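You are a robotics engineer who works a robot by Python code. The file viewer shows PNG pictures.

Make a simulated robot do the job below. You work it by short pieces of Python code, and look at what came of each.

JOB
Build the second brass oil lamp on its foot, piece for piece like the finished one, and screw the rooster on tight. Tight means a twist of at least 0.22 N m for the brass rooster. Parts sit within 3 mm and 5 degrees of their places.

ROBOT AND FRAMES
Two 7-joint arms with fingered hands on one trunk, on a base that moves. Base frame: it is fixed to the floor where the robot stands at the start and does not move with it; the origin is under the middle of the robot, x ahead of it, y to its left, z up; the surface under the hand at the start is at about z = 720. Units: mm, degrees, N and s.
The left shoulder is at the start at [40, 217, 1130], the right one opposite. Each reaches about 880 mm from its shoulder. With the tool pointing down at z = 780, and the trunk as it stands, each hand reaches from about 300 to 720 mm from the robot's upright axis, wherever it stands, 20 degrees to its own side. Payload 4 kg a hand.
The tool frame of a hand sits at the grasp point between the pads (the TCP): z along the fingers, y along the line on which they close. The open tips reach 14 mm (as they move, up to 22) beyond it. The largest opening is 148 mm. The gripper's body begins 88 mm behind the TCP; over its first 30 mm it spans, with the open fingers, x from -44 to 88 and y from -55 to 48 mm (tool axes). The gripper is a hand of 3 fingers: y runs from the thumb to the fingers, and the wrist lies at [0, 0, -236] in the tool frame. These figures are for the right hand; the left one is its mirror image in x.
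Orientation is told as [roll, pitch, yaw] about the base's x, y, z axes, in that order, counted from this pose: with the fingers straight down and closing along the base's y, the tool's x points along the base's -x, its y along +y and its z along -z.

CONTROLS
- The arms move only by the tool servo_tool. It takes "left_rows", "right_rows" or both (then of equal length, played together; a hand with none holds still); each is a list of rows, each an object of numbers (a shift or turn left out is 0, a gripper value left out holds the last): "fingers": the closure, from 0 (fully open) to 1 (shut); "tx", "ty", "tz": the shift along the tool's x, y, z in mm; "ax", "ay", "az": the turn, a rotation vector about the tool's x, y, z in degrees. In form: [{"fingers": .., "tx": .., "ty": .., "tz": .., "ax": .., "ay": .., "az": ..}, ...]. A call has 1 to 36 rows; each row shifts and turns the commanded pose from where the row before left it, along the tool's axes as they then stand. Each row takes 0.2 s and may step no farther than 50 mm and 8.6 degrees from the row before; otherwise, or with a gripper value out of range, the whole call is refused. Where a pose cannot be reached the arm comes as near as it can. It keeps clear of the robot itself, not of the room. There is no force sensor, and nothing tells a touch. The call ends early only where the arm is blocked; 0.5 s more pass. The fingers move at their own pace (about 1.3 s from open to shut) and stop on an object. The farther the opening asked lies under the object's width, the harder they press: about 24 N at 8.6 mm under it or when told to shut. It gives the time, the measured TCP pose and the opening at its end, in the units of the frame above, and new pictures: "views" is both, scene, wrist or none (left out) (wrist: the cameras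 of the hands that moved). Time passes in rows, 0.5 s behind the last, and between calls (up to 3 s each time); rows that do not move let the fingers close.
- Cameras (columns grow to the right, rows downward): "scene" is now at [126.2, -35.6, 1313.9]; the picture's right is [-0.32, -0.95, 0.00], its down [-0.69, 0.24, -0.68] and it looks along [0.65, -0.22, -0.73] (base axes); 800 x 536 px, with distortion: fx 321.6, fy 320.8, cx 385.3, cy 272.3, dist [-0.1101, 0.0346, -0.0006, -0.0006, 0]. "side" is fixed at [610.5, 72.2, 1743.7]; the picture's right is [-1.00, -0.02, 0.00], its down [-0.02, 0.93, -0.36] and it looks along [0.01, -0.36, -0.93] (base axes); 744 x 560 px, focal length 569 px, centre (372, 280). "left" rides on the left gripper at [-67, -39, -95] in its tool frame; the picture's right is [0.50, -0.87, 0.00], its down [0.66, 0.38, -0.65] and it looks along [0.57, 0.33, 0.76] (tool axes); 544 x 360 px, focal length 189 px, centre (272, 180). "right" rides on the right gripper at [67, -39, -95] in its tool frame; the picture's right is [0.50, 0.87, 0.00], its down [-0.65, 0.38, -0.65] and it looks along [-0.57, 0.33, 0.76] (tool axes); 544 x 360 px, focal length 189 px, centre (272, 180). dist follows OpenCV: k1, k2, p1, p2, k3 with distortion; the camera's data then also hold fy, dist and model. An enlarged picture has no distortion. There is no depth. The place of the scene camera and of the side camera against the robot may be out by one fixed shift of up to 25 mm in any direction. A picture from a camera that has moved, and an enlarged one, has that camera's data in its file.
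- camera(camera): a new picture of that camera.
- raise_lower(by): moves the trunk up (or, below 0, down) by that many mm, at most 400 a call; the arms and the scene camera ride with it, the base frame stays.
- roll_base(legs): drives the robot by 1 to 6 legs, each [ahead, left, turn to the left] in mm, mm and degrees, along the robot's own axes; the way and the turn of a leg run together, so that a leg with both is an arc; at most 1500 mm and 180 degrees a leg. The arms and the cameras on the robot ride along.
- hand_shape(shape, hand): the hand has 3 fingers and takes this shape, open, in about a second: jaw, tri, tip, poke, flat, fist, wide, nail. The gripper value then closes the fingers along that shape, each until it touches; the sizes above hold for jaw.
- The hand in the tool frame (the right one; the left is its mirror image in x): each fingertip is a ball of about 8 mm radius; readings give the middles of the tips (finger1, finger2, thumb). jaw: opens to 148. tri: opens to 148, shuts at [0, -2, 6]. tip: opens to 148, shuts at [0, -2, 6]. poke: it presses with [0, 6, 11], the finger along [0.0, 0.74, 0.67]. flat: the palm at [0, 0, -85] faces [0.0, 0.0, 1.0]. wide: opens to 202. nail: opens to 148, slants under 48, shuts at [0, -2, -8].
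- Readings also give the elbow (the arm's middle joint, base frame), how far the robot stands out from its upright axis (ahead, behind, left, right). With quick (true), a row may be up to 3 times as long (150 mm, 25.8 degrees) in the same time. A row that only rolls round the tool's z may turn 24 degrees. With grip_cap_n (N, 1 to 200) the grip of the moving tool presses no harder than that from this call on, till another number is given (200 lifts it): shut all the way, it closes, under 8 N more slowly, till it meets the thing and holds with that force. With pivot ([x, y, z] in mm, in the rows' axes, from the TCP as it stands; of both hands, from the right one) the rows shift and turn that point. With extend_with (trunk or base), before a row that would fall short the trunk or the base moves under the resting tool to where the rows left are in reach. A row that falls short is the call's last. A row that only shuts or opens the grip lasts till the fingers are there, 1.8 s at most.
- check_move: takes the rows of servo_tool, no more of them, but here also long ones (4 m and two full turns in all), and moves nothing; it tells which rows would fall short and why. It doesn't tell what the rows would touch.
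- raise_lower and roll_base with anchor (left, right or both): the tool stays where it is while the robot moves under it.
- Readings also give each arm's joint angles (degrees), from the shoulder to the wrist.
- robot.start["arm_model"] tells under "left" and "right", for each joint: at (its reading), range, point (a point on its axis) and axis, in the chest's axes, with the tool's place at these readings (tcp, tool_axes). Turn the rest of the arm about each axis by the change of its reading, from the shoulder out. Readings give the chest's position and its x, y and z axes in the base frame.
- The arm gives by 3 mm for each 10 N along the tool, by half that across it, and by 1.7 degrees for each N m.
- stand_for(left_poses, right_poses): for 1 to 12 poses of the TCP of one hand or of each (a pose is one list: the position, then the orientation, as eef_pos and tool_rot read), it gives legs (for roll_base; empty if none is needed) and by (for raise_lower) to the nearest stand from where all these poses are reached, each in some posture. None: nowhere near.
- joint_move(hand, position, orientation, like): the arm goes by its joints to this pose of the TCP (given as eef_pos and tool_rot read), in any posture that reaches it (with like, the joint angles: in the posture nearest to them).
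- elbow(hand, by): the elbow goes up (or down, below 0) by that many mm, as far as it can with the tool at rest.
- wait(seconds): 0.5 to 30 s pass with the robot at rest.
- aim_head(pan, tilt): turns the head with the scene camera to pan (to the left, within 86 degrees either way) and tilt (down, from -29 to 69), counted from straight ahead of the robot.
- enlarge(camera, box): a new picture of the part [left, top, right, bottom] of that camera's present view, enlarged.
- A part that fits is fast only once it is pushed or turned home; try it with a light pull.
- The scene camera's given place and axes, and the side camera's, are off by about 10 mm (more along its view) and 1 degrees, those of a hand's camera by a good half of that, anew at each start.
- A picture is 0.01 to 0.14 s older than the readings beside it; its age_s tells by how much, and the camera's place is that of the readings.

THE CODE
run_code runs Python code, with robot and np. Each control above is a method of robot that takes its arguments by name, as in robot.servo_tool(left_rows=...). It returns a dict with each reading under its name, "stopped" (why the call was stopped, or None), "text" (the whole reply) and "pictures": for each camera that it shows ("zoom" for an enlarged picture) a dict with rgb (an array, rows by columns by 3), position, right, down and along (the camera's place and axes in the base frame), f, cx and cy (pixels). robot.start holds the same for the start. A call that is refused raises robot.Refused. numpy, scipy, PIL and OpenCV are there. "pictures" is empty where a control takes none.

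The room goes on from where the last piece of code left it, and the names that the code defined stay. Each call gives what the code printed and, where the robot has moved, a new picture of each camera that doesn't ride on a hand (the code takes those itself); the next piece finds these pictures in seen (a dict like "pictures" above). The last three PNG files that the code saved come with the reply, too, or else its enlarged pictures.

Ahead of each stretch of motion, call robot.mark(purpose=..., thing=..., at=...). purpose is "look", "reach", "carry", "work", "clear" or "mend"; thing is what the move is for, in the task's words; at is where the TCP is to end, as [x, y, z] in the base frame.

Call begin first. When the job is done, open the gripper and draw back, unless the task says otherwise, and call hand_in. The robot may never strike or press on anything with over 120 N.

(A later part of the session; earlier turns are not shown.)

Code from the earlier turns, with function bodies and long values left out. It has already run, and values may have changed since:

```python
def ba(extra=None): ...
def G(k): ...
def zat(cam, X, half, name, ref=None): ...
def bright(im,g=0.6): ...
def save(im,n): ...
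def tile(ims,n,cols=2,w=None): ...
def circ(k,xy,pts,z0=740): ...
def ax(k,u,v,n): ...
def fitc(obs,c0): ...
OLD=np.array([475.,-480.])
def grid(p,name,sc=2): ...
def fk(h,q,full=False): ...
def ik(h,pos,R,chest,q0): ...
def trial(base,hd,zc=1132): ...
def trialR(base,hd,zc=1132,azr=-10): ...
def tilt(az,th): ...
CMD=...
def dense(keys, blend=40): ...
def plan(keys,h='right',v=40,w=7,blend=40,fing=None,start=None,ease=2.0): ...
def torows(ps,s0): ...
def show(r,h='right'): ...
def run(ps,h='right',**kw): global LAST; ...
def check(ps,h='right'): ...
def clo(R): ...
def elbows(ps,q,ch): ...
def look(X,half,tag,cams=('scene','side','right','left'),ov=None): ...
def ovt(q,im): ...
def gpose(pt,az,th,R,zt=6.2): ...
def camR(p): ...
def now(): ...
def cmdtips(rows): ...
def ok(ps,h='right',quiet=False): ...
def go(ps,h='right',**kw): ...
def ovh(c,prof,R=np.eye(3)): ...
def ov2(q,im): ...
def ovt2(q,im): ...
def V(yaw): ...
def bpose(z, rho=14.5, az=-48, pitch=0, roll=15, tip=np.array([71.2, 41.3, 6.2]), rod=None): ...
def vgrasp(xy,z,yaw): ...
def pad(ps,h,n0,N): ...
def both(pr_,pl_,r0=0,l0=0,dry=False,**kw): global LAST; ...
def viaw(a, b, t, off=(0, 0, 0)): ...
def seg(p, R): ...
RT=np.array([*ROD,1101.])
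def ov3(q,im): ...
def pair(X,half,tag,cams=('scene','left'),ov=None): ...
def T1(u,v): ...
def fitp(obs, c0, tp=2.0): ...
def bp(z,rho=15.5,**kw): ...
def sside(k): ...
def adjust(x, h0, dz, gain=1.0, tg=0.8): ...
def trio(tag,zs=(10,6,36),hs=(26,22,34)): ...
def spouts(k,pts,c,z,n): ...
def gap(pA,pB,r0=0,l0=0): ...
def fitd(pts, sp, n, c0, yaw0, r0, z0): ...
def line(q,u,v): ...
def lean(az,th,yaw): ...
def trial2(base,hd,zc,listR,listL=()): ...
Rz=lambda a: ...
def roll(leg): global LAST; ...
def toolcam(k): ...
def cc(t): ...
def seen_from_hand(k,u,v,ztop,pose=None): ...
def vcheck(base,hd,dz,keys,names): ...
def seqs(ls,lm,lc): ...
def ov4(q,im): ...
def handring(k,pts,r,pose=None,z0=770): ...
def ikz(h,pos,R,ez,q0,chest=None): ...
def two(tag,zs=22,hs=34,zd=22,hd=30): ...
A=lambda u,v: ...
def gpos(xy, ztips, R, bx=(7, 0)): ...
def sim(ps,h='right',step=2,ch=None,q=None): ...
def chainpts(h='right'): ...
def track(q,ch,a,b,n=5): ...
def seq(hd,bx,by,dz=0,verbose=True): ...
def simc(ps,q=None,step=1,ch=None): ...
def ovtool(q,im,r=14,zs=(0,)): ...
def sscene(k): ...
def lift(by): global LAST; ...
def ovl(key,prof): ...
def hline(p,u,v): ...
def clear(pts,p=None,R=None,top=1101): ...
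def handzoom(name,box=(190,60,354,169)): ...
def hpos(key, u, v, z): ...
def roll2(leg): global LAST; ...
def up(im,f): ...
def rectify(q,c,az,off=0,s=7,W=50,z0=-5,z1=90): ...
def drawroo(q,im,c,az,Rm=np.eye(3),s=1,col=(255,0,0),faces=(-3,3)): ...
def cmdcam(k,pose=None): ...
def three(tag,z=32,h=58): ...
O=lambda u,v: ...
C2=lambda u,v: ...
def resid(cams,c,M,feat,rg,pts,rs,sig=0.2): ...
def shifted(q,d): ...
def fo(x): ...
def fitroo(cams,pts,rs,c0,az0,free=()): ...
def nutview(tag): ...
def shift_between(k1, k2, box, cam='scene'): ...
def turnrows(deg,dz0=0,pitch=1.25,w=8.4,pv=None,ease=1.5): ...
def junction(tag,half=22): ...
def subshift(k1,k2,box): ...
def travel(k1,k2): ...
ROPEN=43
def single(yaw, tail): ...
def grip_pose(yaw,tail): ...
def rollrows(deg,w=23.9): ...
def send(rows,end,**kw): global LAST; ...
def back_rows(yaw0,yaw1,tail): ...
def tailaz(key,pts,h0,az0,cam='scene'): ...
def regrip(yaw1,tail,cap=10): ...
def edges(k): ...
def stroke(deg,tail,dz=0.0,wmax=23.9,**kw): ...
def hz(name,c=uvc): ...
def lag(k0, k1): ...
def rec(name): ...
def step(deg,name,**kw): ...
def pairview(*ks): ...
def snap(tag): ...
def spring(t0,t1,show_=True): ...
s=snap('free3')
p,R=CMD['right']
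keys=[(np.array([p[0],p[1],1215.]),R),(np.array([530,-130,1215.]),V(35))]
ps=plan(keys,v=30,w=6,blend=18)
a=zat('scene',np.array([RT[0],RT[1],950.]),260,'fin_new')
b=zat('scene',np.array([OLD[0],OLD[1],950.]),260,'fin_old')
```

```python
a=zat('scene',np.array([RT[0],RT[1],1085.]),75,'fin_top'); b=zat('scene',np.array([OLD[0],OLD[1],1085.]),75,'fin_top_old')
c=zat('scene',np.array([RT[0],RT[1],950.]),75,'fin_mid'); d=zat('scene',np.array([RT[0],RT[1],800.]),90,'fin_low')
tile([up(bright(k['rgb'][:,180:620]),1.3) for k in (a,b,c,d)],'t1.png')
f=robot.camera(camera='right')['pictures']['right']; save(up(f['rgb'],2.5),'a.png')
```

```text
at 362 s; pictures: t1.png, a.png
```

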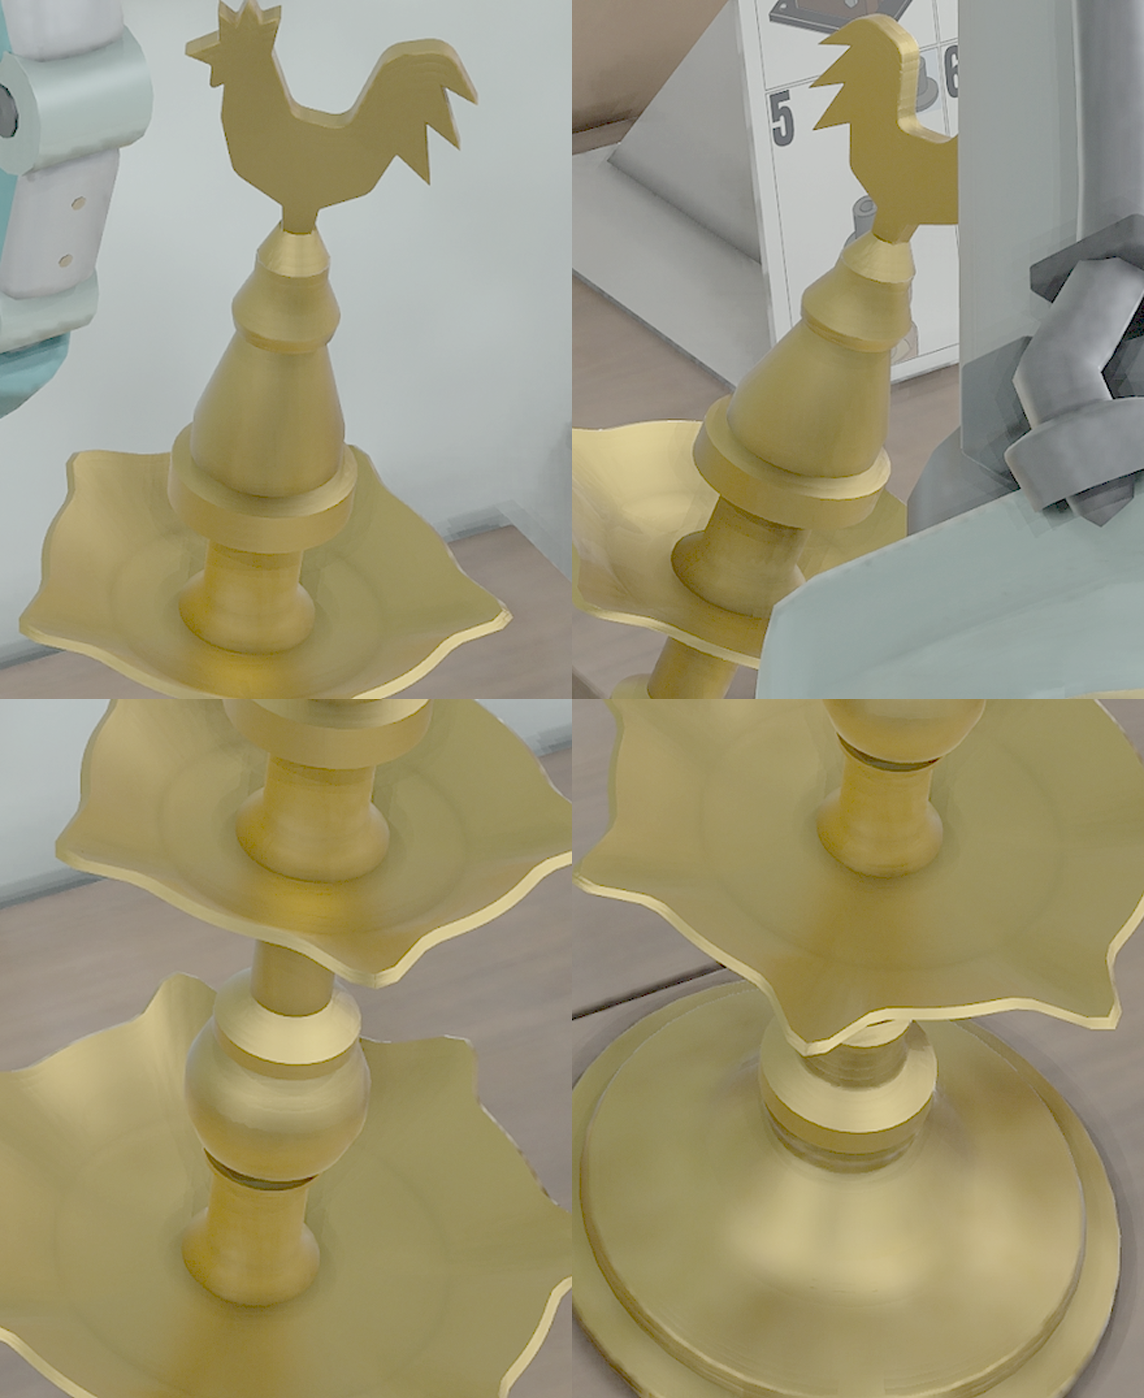

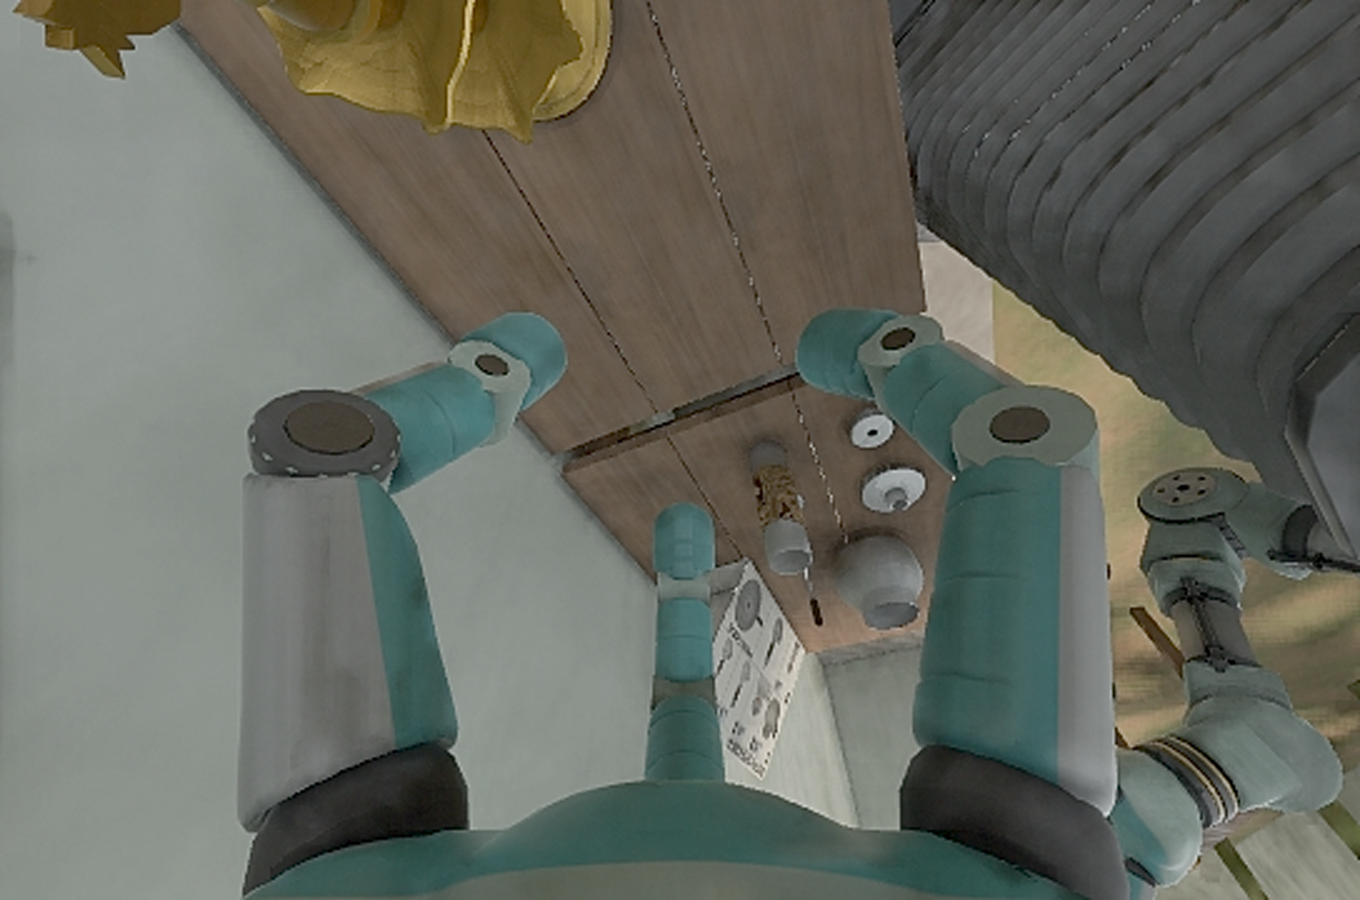

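Request:
hand_in()

```text
Handed in.
```

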